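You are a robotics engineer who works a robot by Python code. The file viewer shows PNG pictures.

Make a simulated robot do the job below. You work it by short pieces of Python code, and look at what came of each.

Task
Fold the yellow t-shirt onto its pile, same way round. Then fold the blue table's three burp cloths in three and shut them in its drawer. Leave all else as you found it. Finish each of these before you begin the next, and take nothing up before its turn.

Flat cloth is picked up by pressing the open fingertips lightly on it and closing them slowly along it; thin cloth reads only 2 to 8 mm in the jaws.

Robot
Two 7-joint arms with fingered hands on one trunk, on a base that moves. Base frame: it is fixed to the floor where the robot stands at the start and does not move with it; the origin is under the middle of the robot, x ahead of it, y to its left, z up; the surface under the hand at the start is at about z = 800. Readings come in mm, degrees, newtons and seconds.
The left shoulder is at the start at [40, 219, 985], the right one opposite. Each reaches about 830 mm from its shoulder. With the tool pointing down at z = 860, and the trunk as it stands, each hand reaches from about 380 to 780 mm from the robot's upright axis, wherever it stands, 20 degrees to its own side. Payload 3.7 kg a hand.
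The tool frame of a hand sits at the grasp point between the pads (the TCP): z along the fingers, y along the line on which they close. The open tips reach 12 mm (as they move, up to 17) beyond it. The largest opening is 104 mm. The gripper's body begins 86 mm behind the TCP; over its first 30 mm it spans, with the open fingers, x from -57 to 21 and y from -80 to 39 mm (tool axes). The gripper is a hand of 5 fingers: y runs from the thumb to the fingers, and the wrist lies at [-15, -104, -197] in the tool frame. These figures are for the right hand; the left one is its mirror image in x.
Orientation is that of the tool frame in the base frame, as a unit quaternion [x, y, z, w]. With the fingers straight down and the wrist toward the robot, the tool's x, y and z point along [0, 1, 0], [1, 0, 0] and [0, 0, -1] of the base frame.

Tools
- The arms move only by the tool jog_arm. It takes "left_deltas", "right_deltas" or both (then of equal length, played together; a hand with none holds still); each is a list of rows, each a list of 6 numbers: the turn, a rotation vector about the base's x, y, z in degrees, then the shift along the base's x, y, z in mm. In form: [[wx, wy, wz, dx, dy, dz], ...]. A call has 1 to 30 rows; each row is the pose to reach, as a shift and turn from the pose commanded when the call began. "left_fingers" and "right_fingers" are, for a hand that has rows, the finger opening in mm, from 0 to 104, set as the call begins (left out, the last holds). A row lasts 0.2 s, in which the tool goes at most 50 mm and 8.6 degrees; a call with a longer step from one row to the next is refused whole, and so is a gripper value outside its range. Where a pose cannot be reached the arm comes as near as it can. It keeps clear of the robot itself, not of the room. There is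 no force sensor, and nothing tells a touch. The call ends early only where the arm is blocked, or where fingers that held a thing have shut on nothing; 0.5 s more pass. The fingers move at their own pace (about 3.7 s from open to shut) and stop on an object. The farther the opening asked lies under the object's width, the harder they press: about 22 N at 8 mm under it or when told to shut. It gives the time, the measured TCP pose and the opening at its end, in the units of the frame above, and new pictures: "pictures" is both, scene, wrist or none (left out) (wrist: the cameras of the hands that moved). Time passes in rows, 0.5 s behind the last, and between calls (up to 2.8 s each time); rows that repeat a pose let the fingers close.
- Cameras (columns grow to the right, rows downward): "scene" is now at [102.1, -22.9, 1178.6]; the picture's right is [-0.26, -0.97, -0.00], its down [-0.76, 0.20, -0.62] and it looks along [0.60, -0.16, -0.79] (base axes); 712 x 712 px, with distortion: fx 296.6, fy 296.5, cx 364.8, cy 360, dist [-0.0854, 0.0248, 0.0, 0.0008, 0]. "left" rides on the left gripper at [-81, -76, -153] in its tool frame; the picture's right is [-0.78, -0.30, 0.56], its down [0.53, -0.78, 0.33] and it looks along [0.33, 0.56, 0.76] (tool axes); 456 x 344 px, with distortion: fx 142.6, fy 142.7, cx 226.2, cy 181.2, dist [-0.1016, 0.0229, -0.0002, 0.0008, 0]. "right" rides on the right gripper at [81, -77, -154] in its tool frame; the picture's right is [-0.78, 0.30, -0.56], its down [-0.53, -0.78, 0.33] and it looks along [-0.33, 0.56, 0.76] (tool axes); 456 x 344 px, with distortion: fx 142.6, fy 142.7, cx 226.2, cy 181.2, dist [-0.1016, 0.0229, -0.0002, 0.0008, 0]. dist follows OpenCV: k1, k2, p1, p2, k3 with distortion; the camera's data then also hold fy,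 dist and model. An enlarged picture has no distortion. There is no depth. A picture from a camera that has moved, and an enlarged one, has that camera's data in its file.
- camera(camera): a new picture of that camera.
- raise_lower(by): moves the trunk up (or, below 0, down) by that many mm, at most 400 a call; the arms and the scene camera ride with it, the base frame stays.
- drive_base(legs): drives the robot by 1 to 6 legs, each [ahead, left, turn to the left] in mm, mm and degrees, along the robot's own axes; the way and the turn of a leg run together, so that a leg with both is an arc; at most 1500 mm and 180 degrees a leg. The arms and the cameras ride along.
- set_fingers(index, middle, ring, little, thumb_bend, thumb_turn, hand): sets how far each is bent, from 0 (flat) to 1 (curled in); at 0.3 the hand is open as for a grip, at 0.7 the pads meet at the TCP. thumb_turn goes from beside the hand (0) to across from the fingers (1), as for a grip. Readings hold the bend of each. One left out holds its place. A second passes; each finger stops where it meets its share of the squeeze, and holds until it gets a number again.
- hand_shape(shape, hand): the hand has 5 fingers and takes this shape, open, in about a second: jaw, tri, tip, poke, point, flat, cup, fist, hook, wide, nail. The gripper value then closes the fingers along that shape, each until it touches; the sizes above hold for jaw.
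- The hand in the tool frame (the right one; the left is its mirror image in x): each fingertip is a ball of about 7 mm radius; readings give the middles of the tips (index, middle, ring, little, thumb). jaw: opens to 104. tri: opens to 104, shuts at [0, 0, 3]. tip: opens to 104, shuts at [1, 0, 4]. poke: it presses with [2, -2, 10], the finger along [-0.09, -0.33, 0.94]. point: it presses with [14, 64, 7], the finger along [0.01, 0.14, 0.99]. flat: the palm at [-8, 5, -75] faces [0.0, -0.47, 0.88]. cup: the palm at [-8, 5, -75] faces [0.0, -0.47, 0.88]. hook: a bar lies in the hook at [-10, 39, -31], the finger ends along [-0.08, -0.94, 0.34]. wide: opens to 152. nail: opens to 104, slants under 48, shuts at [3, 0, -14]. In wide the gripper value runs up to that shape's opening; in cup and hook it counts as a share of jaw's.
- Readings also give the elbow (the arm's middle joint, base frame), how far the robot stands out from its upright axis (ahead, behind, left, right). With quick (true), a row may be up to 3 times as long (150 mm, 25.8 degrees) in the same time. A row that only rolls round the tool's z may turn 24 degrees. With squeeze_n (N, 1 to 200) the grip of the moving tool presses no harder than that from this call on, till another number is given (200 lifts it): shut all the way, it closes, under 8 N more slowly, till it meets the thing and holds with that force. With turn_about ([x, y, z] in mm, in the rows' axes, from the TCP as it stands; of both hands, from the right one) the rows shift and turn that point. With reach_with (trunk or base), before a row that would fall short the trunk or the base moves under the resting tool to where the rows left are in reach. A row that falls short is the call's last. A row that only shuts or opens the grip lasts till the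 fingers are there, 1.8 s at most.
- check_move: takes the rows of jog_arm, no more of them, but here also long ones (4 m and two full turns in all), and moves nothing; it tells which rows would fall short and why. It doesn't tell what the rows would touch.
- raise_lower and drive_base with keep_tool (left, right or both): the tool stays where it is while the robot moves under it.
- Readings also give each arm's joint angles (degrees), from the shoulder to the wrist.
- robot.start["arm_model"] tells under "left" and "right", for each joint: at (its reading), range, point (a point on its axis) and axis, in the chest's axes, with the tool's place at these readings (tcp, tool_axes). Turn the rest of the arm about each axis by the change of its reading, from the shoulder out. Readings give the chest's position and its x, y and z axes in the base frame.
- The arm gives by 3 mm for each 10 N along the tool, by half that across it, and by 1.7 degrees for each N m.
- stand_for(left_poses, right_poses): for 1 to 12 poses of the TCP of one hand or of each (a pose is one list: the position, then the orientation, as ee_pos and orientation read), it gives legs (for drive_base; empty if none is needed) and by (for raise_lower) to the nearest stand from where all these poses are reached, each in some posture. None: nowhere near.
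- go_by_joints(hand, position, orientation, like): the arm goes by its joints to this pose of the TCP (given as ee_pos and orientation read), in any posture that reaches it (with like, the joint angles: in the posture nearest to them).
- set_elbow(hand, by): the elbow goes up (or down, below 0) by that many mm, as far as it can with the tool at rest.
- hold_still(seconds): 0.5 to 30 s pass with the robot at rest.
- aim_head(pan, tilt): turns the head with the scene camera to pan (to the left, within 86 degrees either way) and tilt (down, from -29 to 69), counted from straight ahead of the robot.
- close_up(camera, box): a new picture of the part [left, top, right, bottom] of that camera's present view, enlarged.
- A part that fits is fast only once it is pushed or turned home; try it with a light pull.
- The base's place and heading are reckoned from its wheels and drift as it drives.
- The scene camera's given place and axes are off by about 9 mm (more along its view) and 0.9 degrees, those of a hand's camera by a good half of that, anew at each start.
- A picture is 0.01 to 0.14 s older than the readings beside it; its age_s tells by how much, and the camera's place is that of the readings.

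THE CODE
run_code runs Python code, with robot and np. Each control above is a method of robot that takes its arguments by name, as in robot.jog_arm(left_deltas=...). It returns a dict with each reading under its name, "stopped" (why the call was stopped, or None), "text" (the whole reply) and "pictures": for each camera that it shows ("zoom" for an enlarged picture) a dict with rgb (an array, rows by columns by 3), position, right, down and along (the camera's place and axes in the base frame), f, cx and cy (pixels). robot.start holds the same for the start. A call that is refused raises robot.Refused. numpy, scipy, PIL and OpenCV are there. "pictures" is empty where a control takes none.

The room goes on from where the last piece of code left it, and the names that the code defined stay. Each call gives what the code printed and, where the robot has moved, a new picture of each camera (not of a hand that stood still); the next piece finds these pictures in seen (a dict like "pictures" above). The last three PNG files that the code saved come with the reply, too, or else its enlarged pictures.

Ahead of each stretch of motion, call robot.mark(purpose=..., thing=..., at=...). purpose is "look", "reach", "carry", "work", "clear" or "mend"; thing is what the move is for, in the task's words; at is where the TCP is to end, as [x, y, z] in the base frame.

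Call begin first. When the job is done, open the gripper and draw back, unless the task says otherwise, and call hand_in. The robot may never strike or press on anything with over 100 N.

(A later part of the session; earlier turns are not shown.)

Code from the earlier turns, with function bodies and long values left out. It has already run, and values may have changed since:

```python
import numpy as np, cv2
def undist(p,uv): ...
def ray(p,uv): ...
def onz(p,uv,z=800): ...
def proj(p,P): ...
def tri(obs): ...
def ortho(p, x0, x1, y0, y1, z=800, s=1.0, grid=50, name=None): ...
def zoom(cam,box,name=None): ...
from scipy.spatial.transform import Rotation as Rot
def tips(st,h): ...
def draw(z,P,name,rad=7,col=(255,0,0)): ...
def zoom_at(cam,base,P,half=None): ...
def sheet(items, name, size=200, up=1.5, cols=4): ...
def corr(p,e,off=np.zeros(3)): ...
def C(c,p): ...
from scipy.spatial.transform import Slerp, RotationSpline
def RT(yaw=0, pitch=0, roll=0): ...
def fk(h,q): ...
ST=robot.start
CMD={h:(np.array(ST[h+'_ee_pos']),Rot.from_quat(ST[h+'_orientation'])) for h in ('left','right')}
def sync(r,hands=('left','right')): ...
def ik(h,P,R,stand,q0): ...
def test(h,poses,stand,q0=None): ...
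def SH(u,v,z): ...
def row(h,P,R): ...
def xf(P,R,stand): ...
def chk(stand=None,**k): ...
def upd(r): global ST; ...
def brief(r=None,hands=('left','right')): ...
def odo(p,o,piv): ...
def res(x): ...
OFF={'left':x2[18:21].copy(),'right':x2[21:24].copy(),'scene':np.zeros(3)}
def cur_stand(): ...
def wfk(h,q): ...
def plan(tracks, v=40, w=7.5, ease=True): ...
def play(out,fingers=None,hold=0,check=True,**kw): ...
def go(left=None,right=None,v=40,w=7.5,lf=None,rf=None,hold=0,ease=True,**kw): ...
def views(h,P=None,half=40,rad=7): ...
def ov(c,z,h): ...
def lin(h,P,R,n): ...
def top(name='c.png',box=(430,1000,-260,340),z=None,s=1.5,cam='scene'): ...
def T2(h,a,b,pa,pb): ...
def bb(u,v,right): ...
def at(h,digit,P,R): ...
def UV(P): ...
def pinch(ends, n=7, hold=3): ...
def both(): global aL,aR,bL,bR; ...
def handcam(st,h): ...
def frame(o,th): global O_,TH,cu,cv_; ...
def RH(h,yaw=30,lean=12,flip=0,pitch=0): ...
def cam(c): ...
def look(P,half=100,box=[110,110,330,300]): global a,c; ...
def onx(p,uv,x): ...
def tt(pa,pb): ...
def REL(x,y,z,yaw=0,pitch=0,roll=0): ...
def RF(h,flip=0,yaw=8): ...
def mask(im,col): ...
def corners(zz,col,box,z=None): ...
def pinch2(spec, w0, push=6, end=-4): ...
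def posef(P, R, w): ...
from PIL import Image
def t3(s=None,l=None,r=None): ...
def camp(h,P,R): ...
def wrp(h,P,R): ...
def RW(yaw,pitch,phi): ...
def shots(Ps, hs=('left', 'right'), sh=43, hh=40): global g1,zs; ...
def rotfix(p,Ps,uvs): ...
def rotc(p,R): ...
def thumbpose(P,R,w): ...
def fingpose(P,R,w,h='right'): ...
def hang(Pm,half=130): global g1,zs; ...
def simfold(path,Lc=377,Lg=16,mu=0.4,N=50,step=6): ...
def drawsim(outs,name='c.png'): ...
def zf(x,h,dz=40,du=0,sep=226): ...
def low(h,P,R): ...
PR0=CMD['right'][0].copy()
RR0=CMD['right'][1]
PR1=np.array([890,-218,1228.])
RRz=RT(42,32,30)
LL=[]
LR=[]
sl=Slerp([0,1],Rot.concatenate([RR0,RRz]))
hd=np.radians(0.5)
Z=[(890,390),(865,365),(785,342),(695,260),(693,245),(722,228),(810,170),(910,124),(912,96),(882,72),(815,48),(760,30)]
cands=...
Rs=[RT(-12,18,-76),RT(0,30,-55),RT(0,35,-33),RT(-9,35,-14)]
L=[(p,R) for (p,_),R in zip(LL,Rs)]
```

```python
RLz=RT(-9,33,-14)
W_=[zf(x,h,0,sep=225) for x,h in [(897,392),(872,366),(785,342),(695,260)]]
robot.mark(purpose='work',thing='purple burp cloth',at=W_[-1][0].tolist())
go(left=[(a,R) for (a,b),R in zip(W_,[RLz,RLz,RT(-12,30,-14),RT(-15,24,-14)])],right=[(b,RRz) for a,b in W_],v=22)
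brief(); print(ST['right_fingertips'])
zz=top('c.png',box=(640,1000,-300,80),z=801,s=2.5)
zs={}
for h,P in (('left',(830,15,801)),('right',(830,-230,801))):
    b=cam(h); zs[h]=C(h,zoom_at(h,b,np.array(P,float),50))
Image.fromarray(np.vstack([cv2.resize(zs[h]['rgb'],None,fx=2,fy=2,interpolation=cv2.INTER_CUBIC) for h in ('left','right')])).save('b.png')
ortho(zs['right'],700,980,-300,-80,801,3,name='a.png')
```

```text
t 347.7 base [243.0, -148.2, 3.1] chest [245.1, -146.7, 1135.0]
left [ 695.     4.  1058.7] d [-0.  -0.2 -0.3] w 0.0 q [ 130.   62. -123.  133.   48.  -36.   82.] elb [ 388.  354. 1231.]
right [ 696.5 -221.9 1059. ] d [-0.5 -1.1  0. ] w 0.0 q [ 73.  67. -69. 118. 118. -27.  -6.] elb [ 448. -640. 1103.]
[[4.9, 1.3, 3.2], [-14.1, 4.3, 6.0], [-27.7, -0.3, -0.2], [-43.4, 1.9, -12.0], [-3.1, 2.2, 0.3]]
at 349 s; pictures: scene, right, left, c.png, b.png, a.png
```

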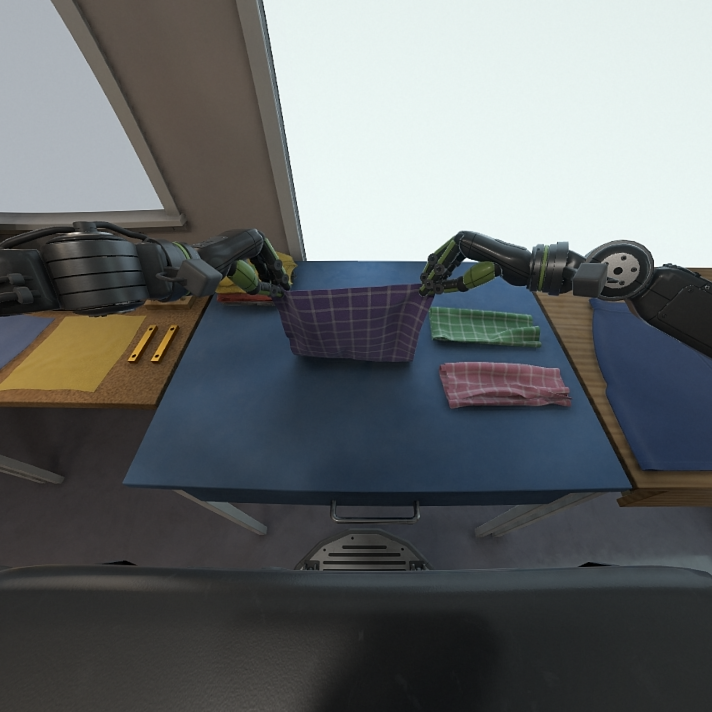

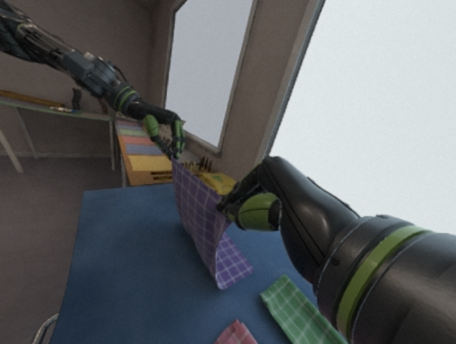

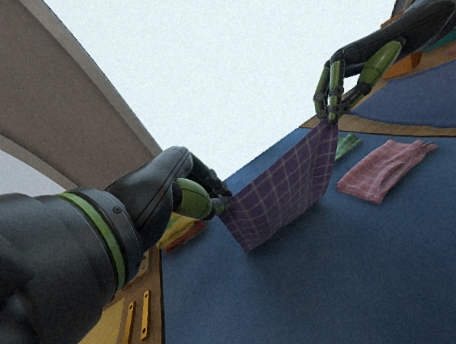

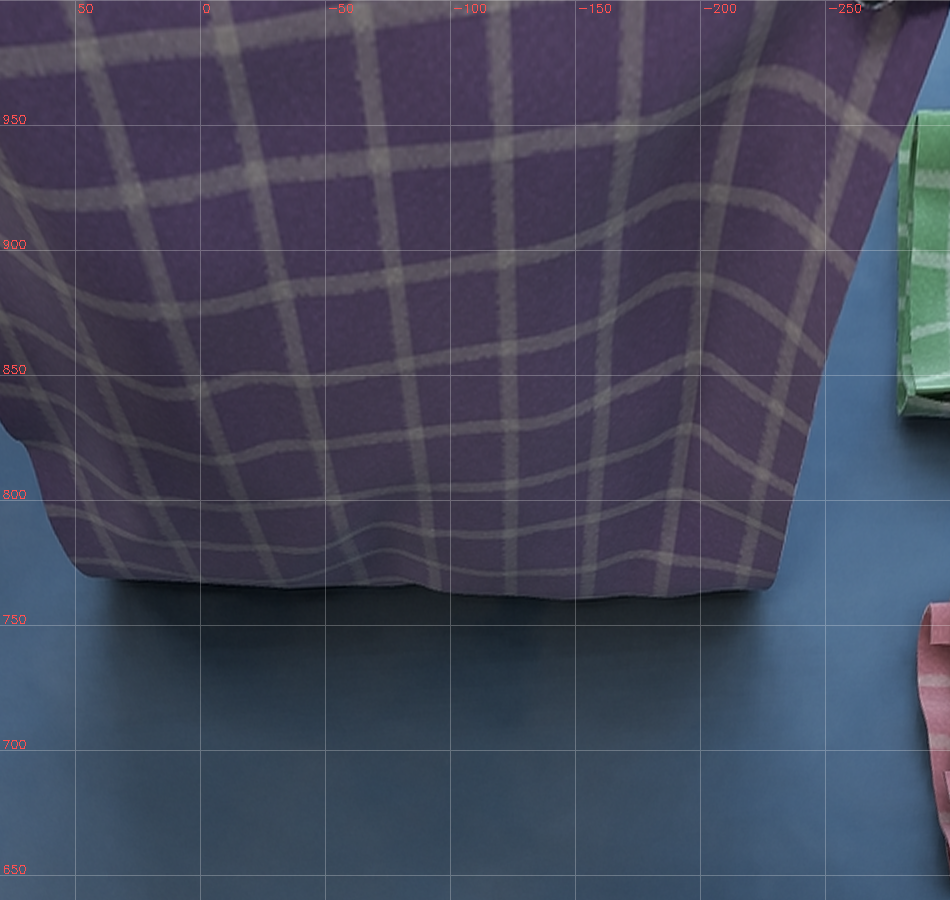

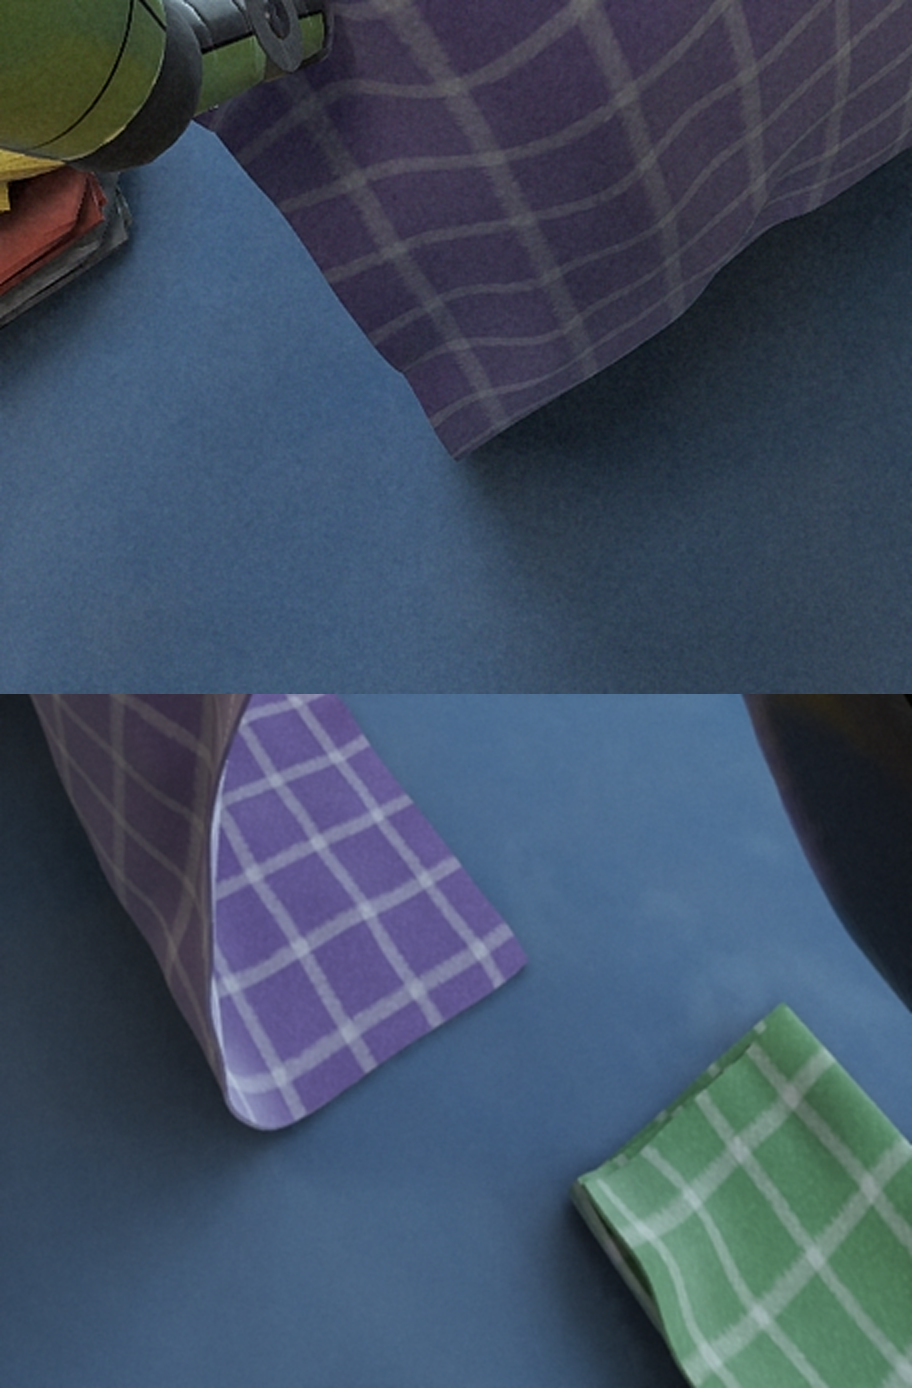

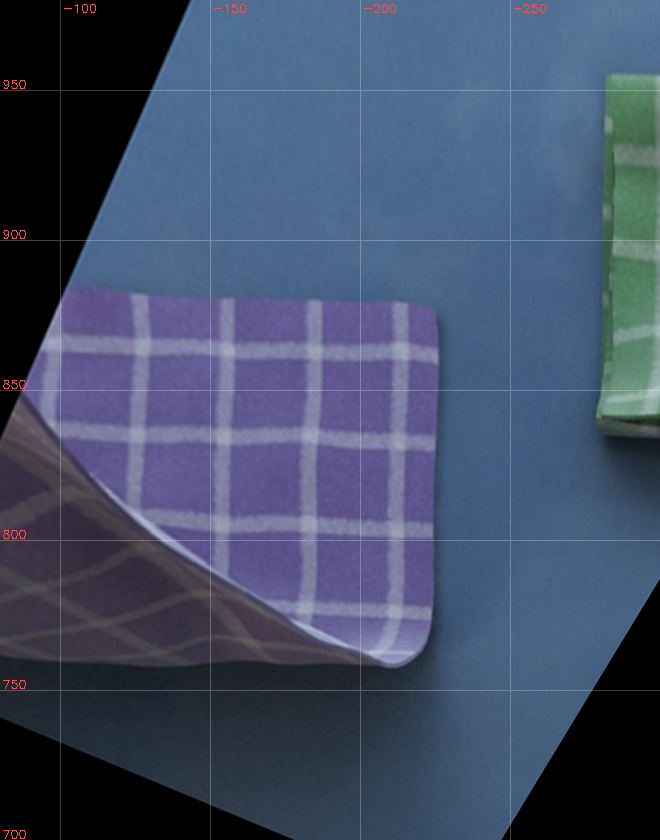

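```python
hd=np.radians(-1.5); eu=np.array([np.cos(hd),np.sin(hd),0]); ev=np.array([-np.sin(hd),np.cos(hd),0]); YL=5
W_=[zf(x,h,0,du=du,sep=225) for x,h,du in [(697,248,6),(728,232,3),(822,174,0),(920,127,0)]]
go(left=[(a,R) for (a,b),R in zip(W_,[RT(-15,24,-14),RT(-14,24,-14),RT(-12,21,-14),RT(-10,16,-14)])],right=[(b,R) for (a,b),R in zip(W_,[RRz,RRz,RT(38,27,32),RT(33,20,33)])],v=20)
brief(); print(ST['right_fingertips'])
zz=top('c.png',box=(680,1040,-300,80),z=806,s=2.5)
```

```text
t 352.1 base [243.0, -148.2, 3.1] chest [247.6, -146.7, 1133.5]
left [921.    4.5 925.9] d [ 1.   0.  -0.1] w 0.0 q [ 107.   27. -132.   74.   77.  -11.   61.] elb [ 545.  219. 1206.]
right [ 913.9 -221.5  926.2] d [-0.2 -1.1  0.2] w 0.0 q [ 72.  32. -70.  54. 126. -44. -29.] elb [ 571. -500. 1052.]
[[4.9, 1.3, 3.2], [-14.1, 4.3, 6.0], [-27.7, -0.3, -0.2], [-43.4, 1.9, -12.0], [-3.1, 2.2, 0.3]]
at 352 s; pictures: scene, right, left, c.png
```

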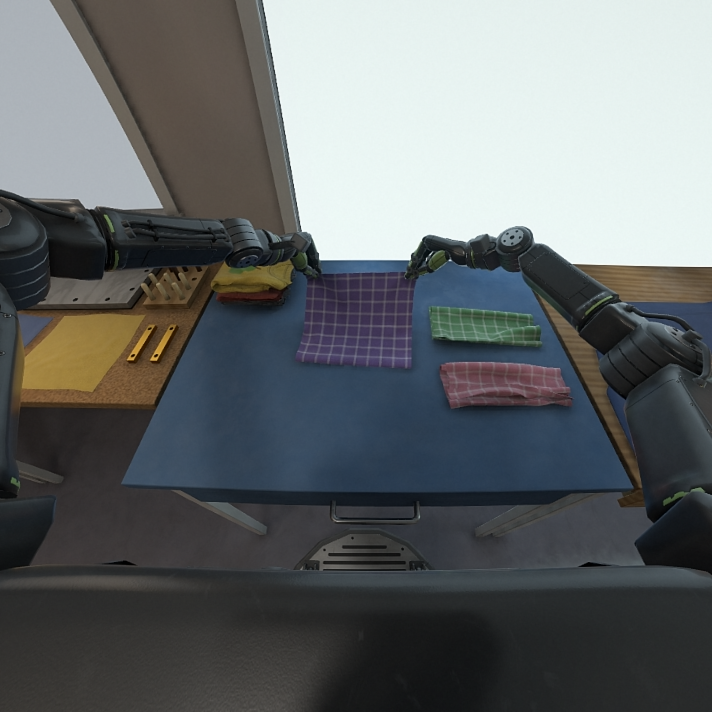

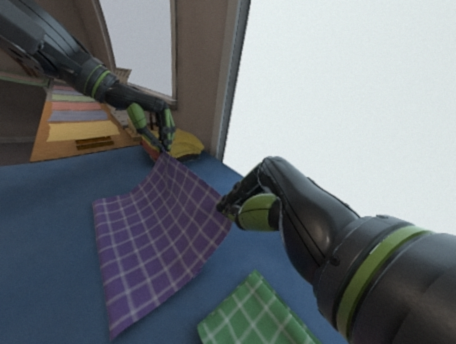

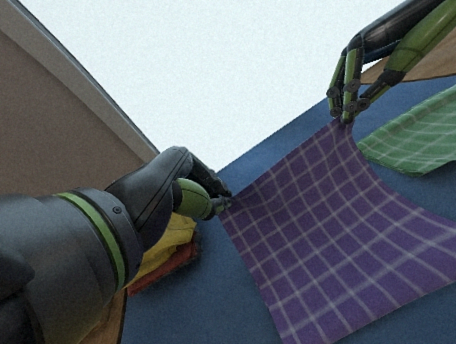

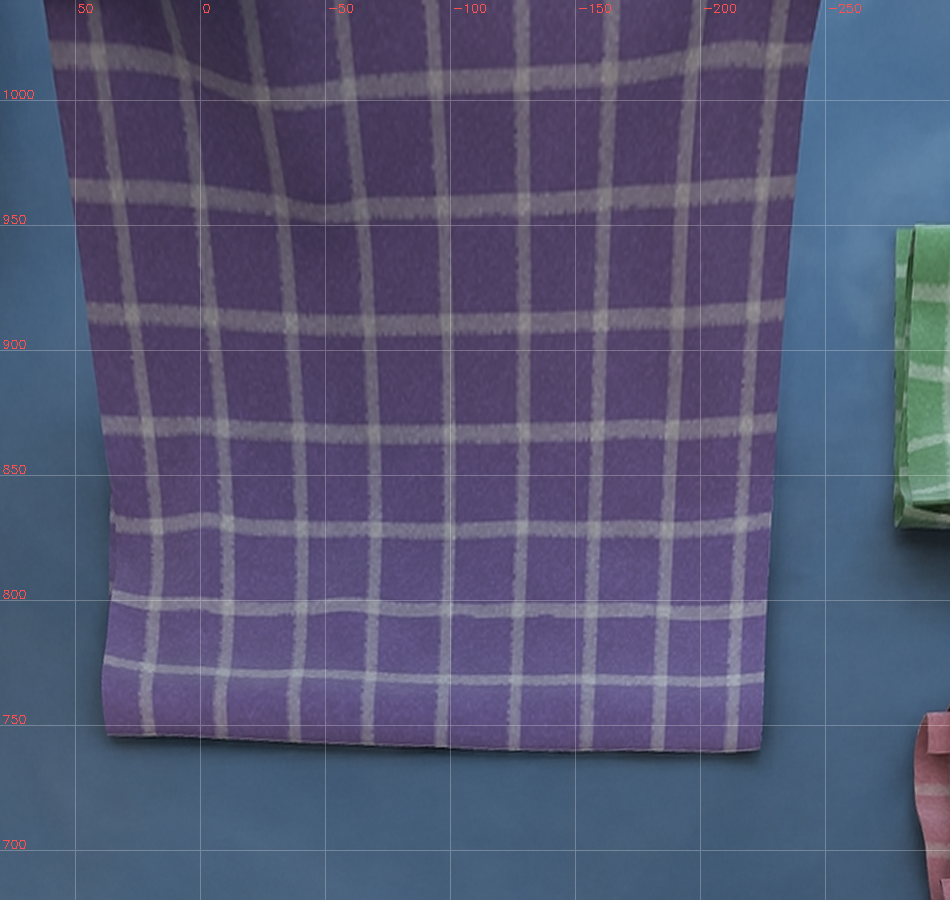

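```python
W_=[zf(x,h,0,sep=226) for x,h in [(946,128),(947,99),(915,74),(845,50),(785,33)]]
RL_=[RT(-10,16,-14),RT(-10,14,-14),RT(-10,18,-14),RT(-12,32,-12),RT(-12,40,-10)]
RR_=[RT(33,20,33),RT(33,18,33),RT(33,22,30),RT(33,32,24),RT(33,38,18)]
for (a,b),Rl_,Rr_ in zip(W_,RL_,RR_): print(low('left',a,Rl_),low('right',b,Rr_),camp('right',b,Rr_).round(),wrp('right',b,Rr_).round(),wrp('left',a,Rl_).round())
go(left=[(a,R) for (a,b),R in zip(W_,RL_)],right=[(b,R) for (a,b),R in zip(W_,RR_)],v=18)
brief(); print(ST['right_fingertips'])
zz=top('c.png',box=(680,1040,-300,80),z=808,s=2.5)
hang(np.array([820,-100,830.]),85)
```

```text
[119. 115. 114. 122. 116.] [121. 111. 107. 109. 120.] [ 838. -307. 1063.] [ 878. -405. 1039.] [ 807.   91. 1079.]
[90. 86. 85. 93. 87.] [92. 81. 78. 80. 91.] [ 843. -305. 1039.] [ 883. -403. 1015.] [ 814.   90. 1055.]
[65. 61. 60. 68. 62.] [67. 57. 54. 57. 66.] [ 798. -301. 1005.] [ 838. -401.  985.] [ 771.   93. 1019.]
[42. 38. 38. 46. 37.] [43. 36. 33. 38. 43.] [ 701. -296.  955.] [ 739. -396.  941.] [672. 100. 955.]
[26. 22. 22. 30. 19.] [26. 21. 19. 26. 26.] [ 624. -284.  920.] [ 657. -387.  912.] [597.  98. 912.]
t 356.3 base [243.0, -148.2, 3.1] chest [245.6, -146.6, 1133.4]
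left [784.6   7.8 832.3] d [-0.4 -0.2  0.3] w 0.0 q [ 42.  50. -72. 108. -28. -32.  98.] elb [407. 315. 976.]
right [ 779.5 -219.3  833.1] d [ 0.4 -1.4  1.1] w 0.0 q [ 50.  53. -78. 100. 115.   4. -37.] elb [ 469. -596. 1004.]
[[4.9, 1.3, 3.2], [-14.1, 4.3, 6.0], [-27.7, -0.3, -0.2], [-43.4, 1.9, -12.0], [-3.1, 2.2, 0.3]]
at 357 s; pictures: scene, right, left, c.png, a.png
```

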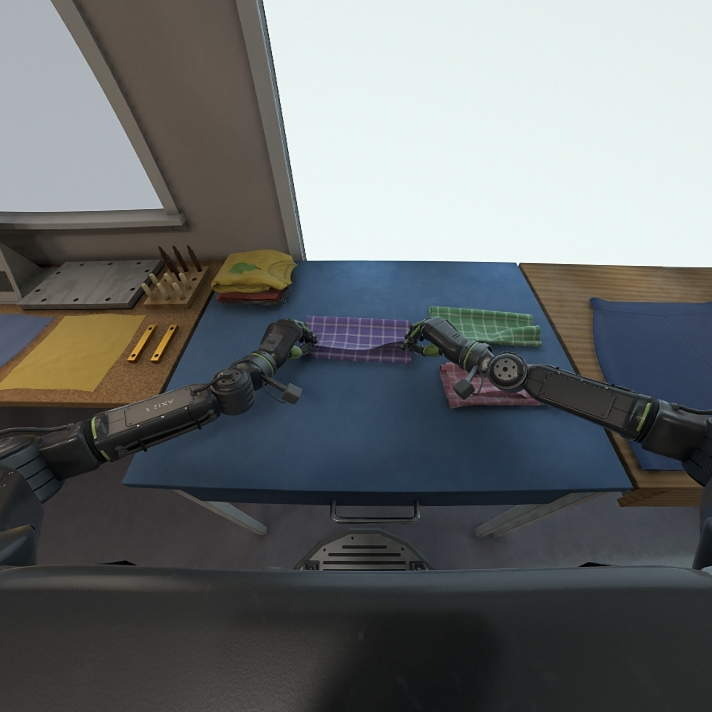

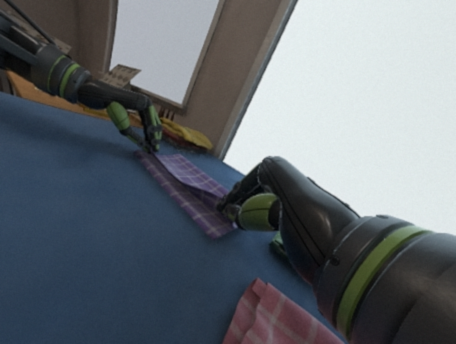

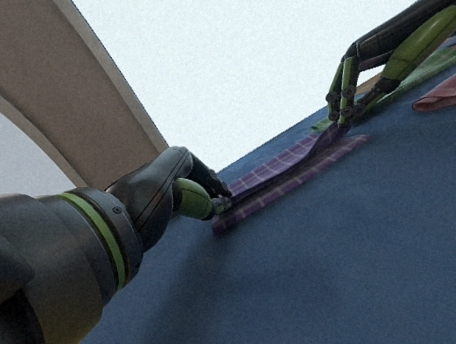

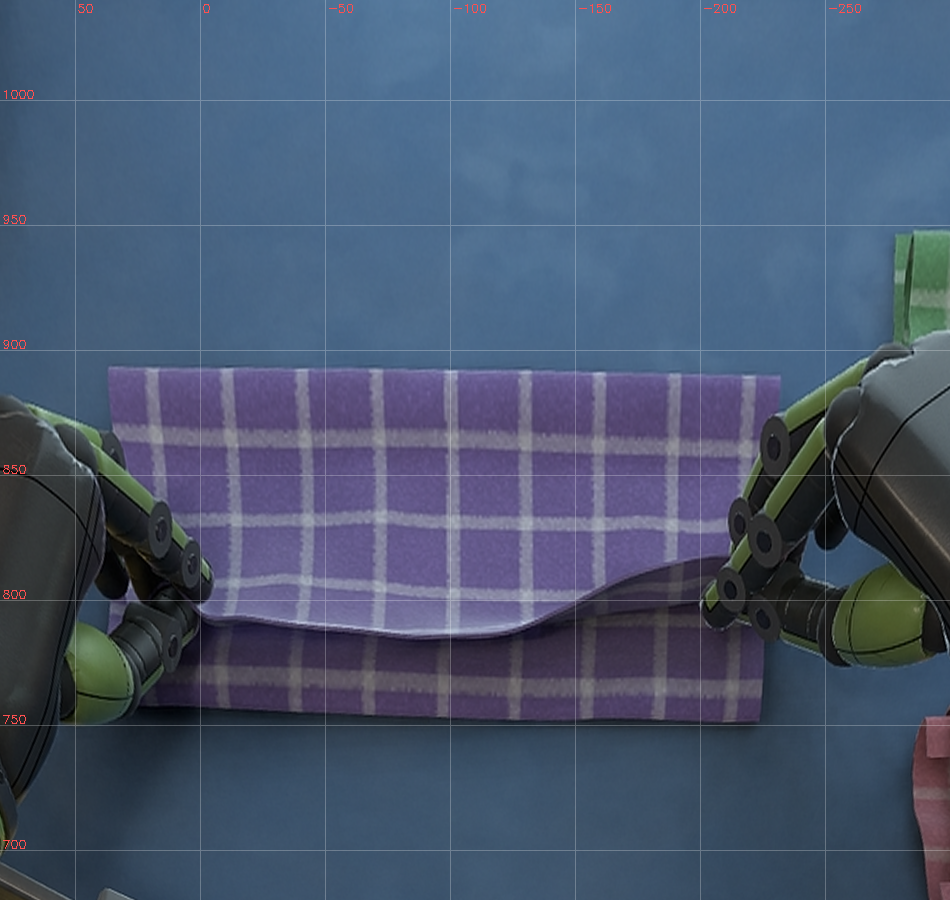

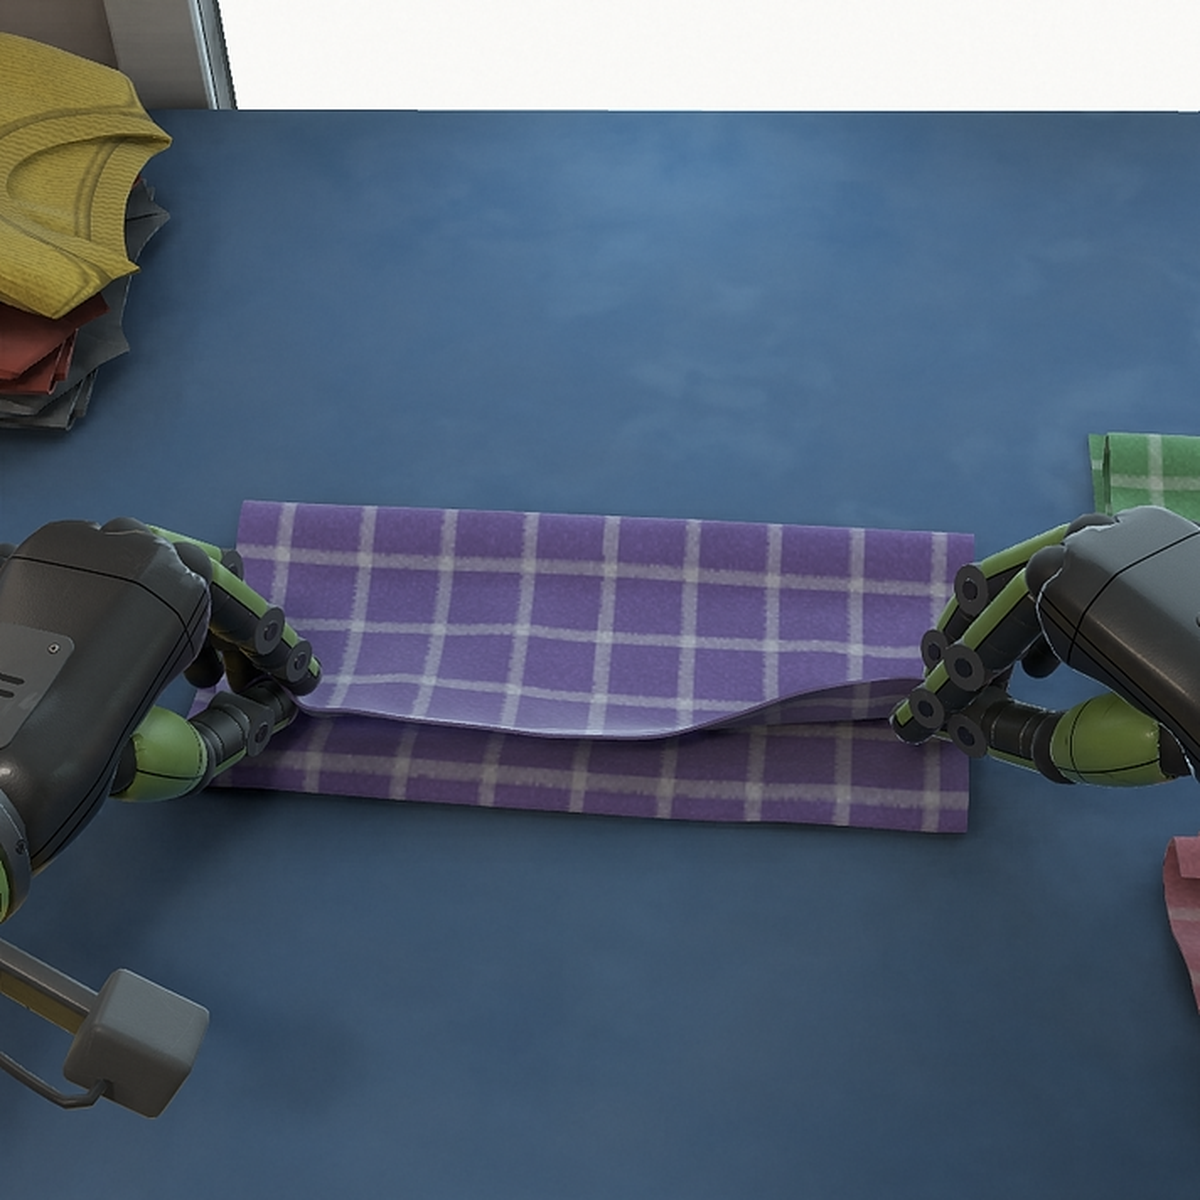

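```python
PL,RL=CMD['left'];PR,RR=CMD['right']
a=PL+[-12,2,-2];b_=PR+[-16,-3,-2]; RR2=RT(36,40,8)
play({'left':lin('left',a,RL,2),'right':lin('right',b_,RR2,2)})
robot.mark(purpose='clear',thing='purple burp cloth',at=(a+[-36,42,42]).tolist())
play({'left':[(a+d,RL) for d in ([0,0,1],[0,0,2],[0,1,4],[-3,4,5],[-10,11,6],[-19,21,9],[-28,32,20],[-36,42,42])],
      'right':[(b_+d,RR2) for d in ([0,0,0],[-1,0,1],[-4,-1,3],[-9,-4,5],[-16,-9,8],[-24,-16,14],[-31,-24,27],[-36,-30,46])]},{'left':24,'right':24})
brief()
zz=top('c.png',box=(600,1000,-620,80),z=808,s=1.7)
hang(np.array([820,-100,830.]),85)
```

```text
t 359.5 base [243.0, -148.2, 3.1] chest [245.1, -146.5, 1133.4]
left [736.6  51.4 872.1] d [-0.4 -0.6  0.1] w 24.8 q [ 39.  64. -68. 121. -25. -31.  98.] elb [ 358.  357. 1018.]
right [ 727.7 -251.4  876.7] d [ 0.6 -0.5  0.7] w 22.3 q [ 66.  66. -99. 120. 134.  21. -57.] elb [ 445. -637. 1071.]
at 360 s; pictures: scene, right, left, c.png, a.png
```

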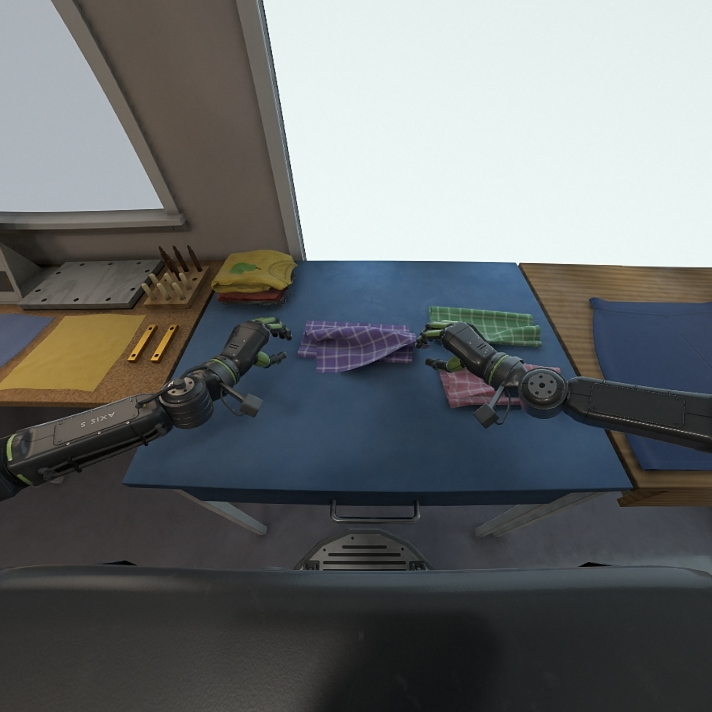

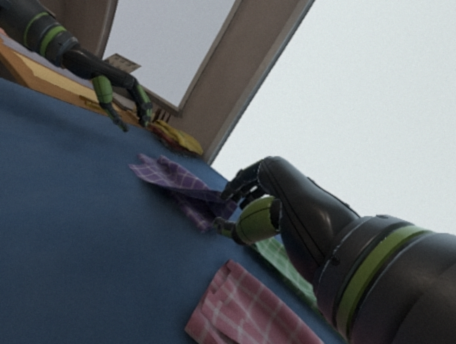

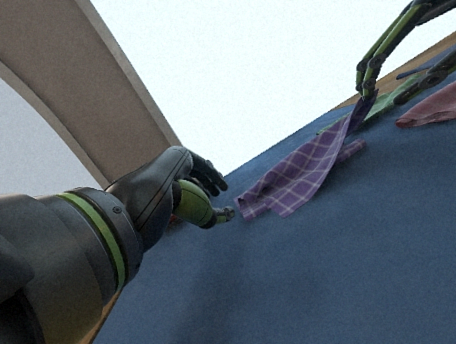

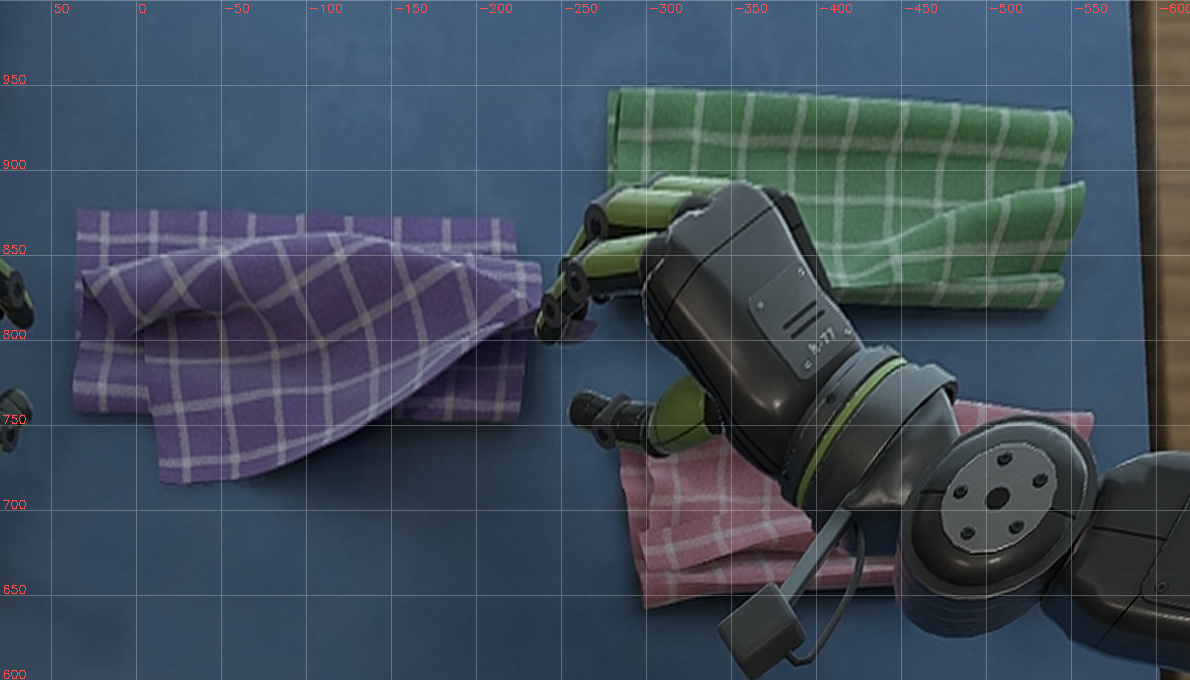

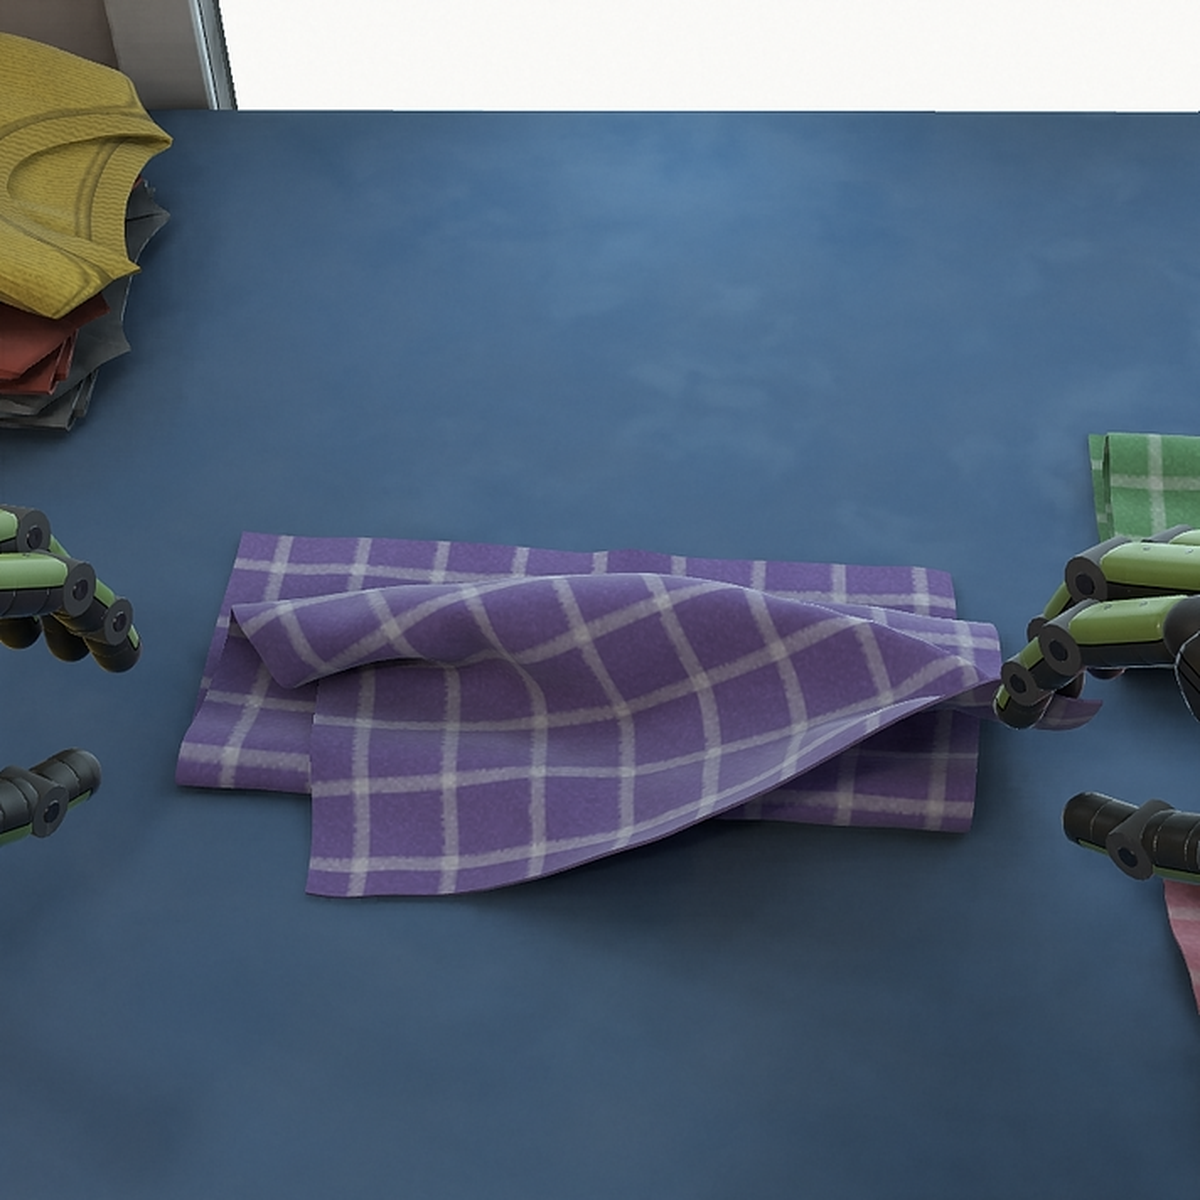

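```python
print(ST['right_fingertips'],ST['right_bend'])
Pm=np.array([740,-70,812.])
hang(Pm,55)
b=cam('left'); zs={'left':C('left',zoom_at('left',b,Pm,50))}
b=cam('right'); zs['right']=C('right',zoom_at('right',b,np.array([745,-200,850.]),62))
Image.fromarray(np.vstack([cv2.resize(zs[h]['rgb'],None,fx=2,fy=2,interpolation=cv2.INTER_CUBIC) for h in ('left','right')])).save('b.png')
```

```text
[[5.9, 18.9, 4.6], [-10.8, 19.6, 4.6], [-27.0, 19.4, -0.4], [-41.8, 20.7, -13.0], [-0.4, -20.0, 2.9]] [0.6, 0.6, 0.61, 0.61, 0.61, 1.0]
at 360 s; pictures: a.png, b.png
```

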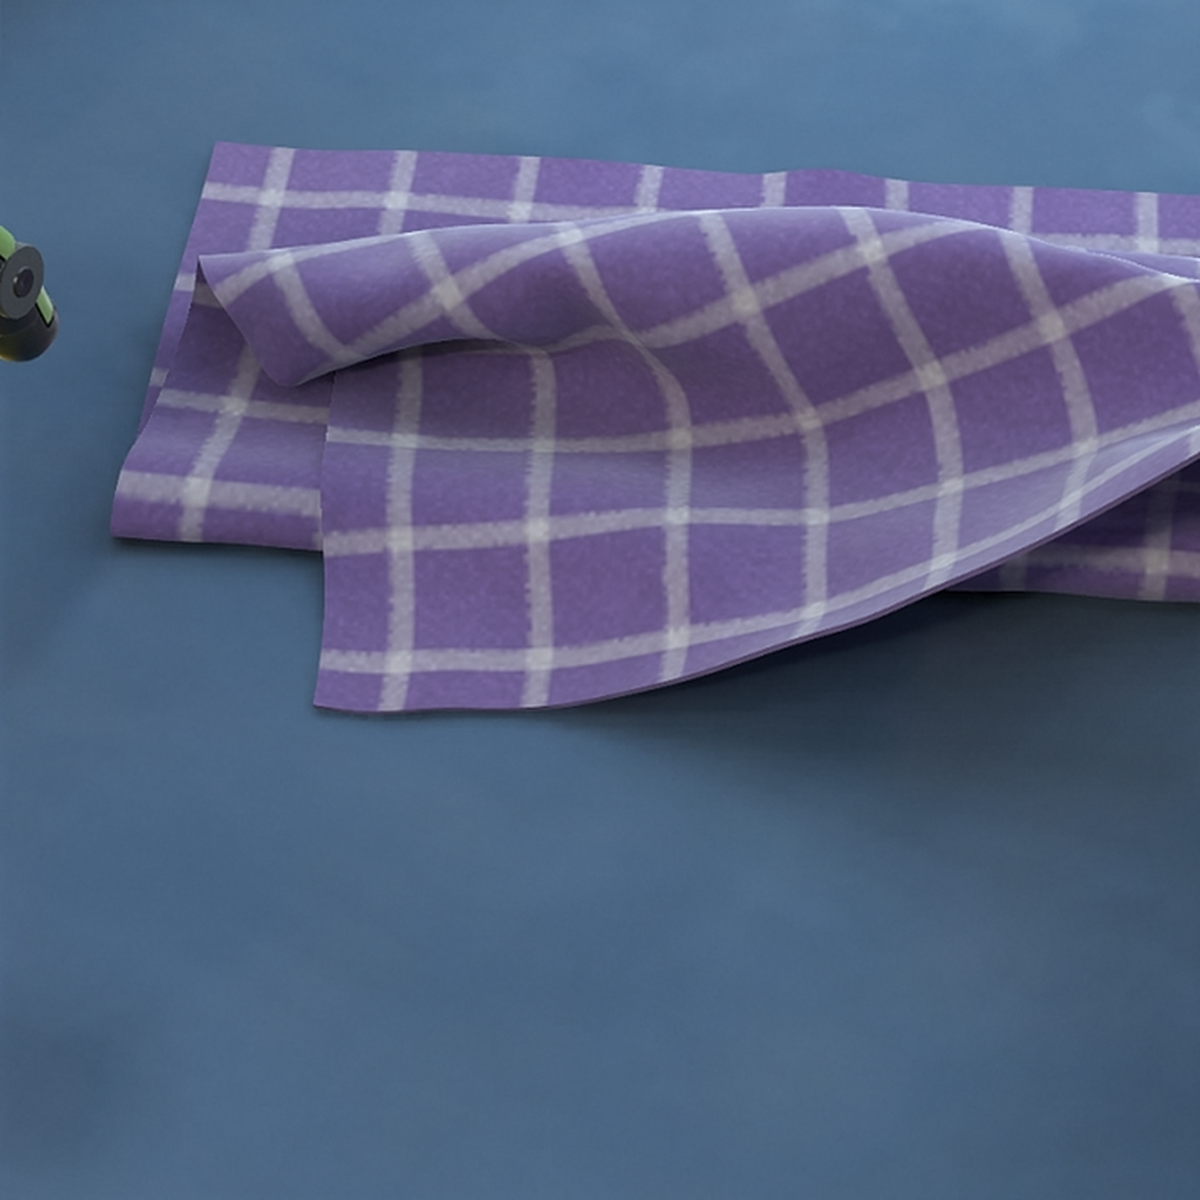

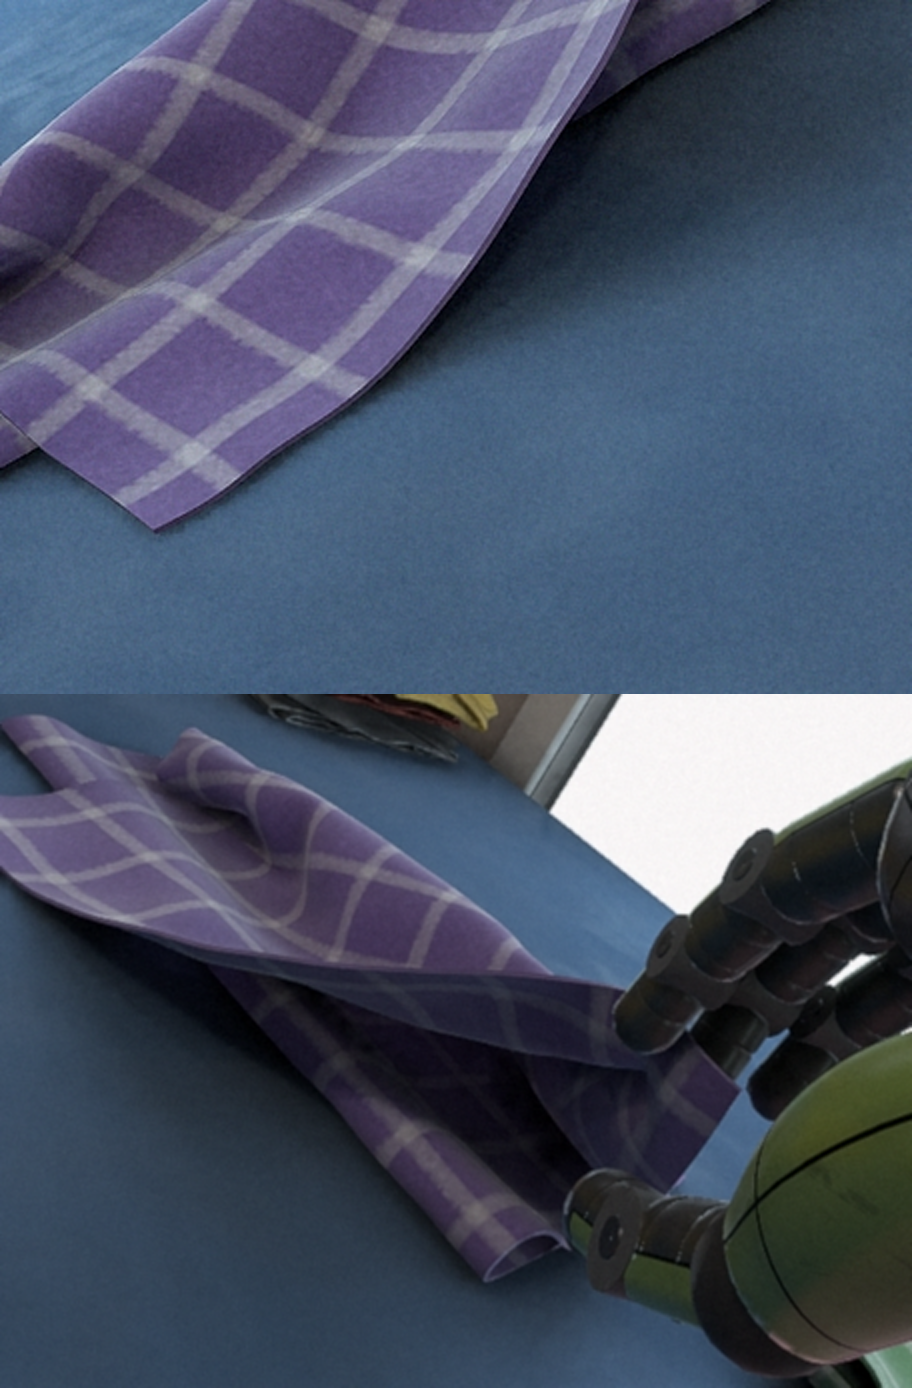

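```python
for n,a in dict(A=dict(s=(314,706),l=(155,531)),e1=dict(s=(393,711),l=(237,482)),e2=dict(s=(535,707),l=(363,390)),e3=dict(s=(670,683),l=(465,270)),e4=dict(s=(800,640),l=(548,140)),e5=dict(s=(930,590),l=(612,35)),
  c21=dict(s=(400,545),l=(92,387)),c22=dict(s=(538,528),l=(200,300))).items(): print(n,*t3(**a))
```

```text
A [723.2 -11.2 801. ] [2.6, 2.6]
e1 [722.8 -27.8 801. ] [2.5, 2.5]
e2 [725.9 -56.8 800.6] [2.6, 2.6]
e3 [728.6 -84.6 808. ] [3.0, 3.0]
e4 [ 733.1 -111.   818.5] [3.1, 3.1]
e5 [ 742.4 -136.9  824.4] [2.9, 2.9]
c21 [760.9 -23.9 808.2] [3.0, 3.0]
c22 [765.3 -53.3 809.8] [2.4, 2.4]
at 360 s; pictures: none, as the robot has not moved
```

```python
Rg=RT(-10,42,0)
def tl(P,R,w): return (np.array(P,float)-R.apply([0,-(w/2+7),2.3])-OFF['left'],R)
robot.mark(purpose='mend',thing='purple burp cloth',at=tl((738,-33,815),Rg,44)[0].tolist())
go(left=[tl((700,-40,845),RT(-11,41,-4),44),tl((708,-108,816),Rg,44),tl((728,-118,809),Rg,44),tl((745,-116,808.5),Rg,44)],lf=44,v=[28,22,12,9])
brief(hands=['left']); print(tips(ST,'left').round())
Pm=np.array([742,-100,815.])
hang(Pm,55)
b=cam('left'); zs={'left':C('left',zoom_at('left',b,Pm,50))}
b=cam('right'); zs['right']=C('right',zoom_at('right',b,Pm,40))
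Image.fromarray(np.vstack([cv2.resize(zs[h]['rgb'],None,fx=2,fy=2,interpolation=cv2.INTER_CUBIC) for h in ('left','right')])).save('b.png')
```

```text
t 362.9 base [243.0, -148.2, 3.1] chest [245.6, -147.5, 1133.4]
left [ 765.4 -118.2  829.3] d [-0.3 -0.7 -0.3] w 43.7 q [ 41.  26. -78. 108. -32. -63.  83.] elb [458. 209. 915.]
[[ 788. -128.  846.]
 [ 791. -112.  845.]
 [ 792.  -94.  849.]
 [ 787.  -79.  859.]
 [ 746. -116.  807.]]
at 363 s; pictures: scene, left, a.png, b.png
```

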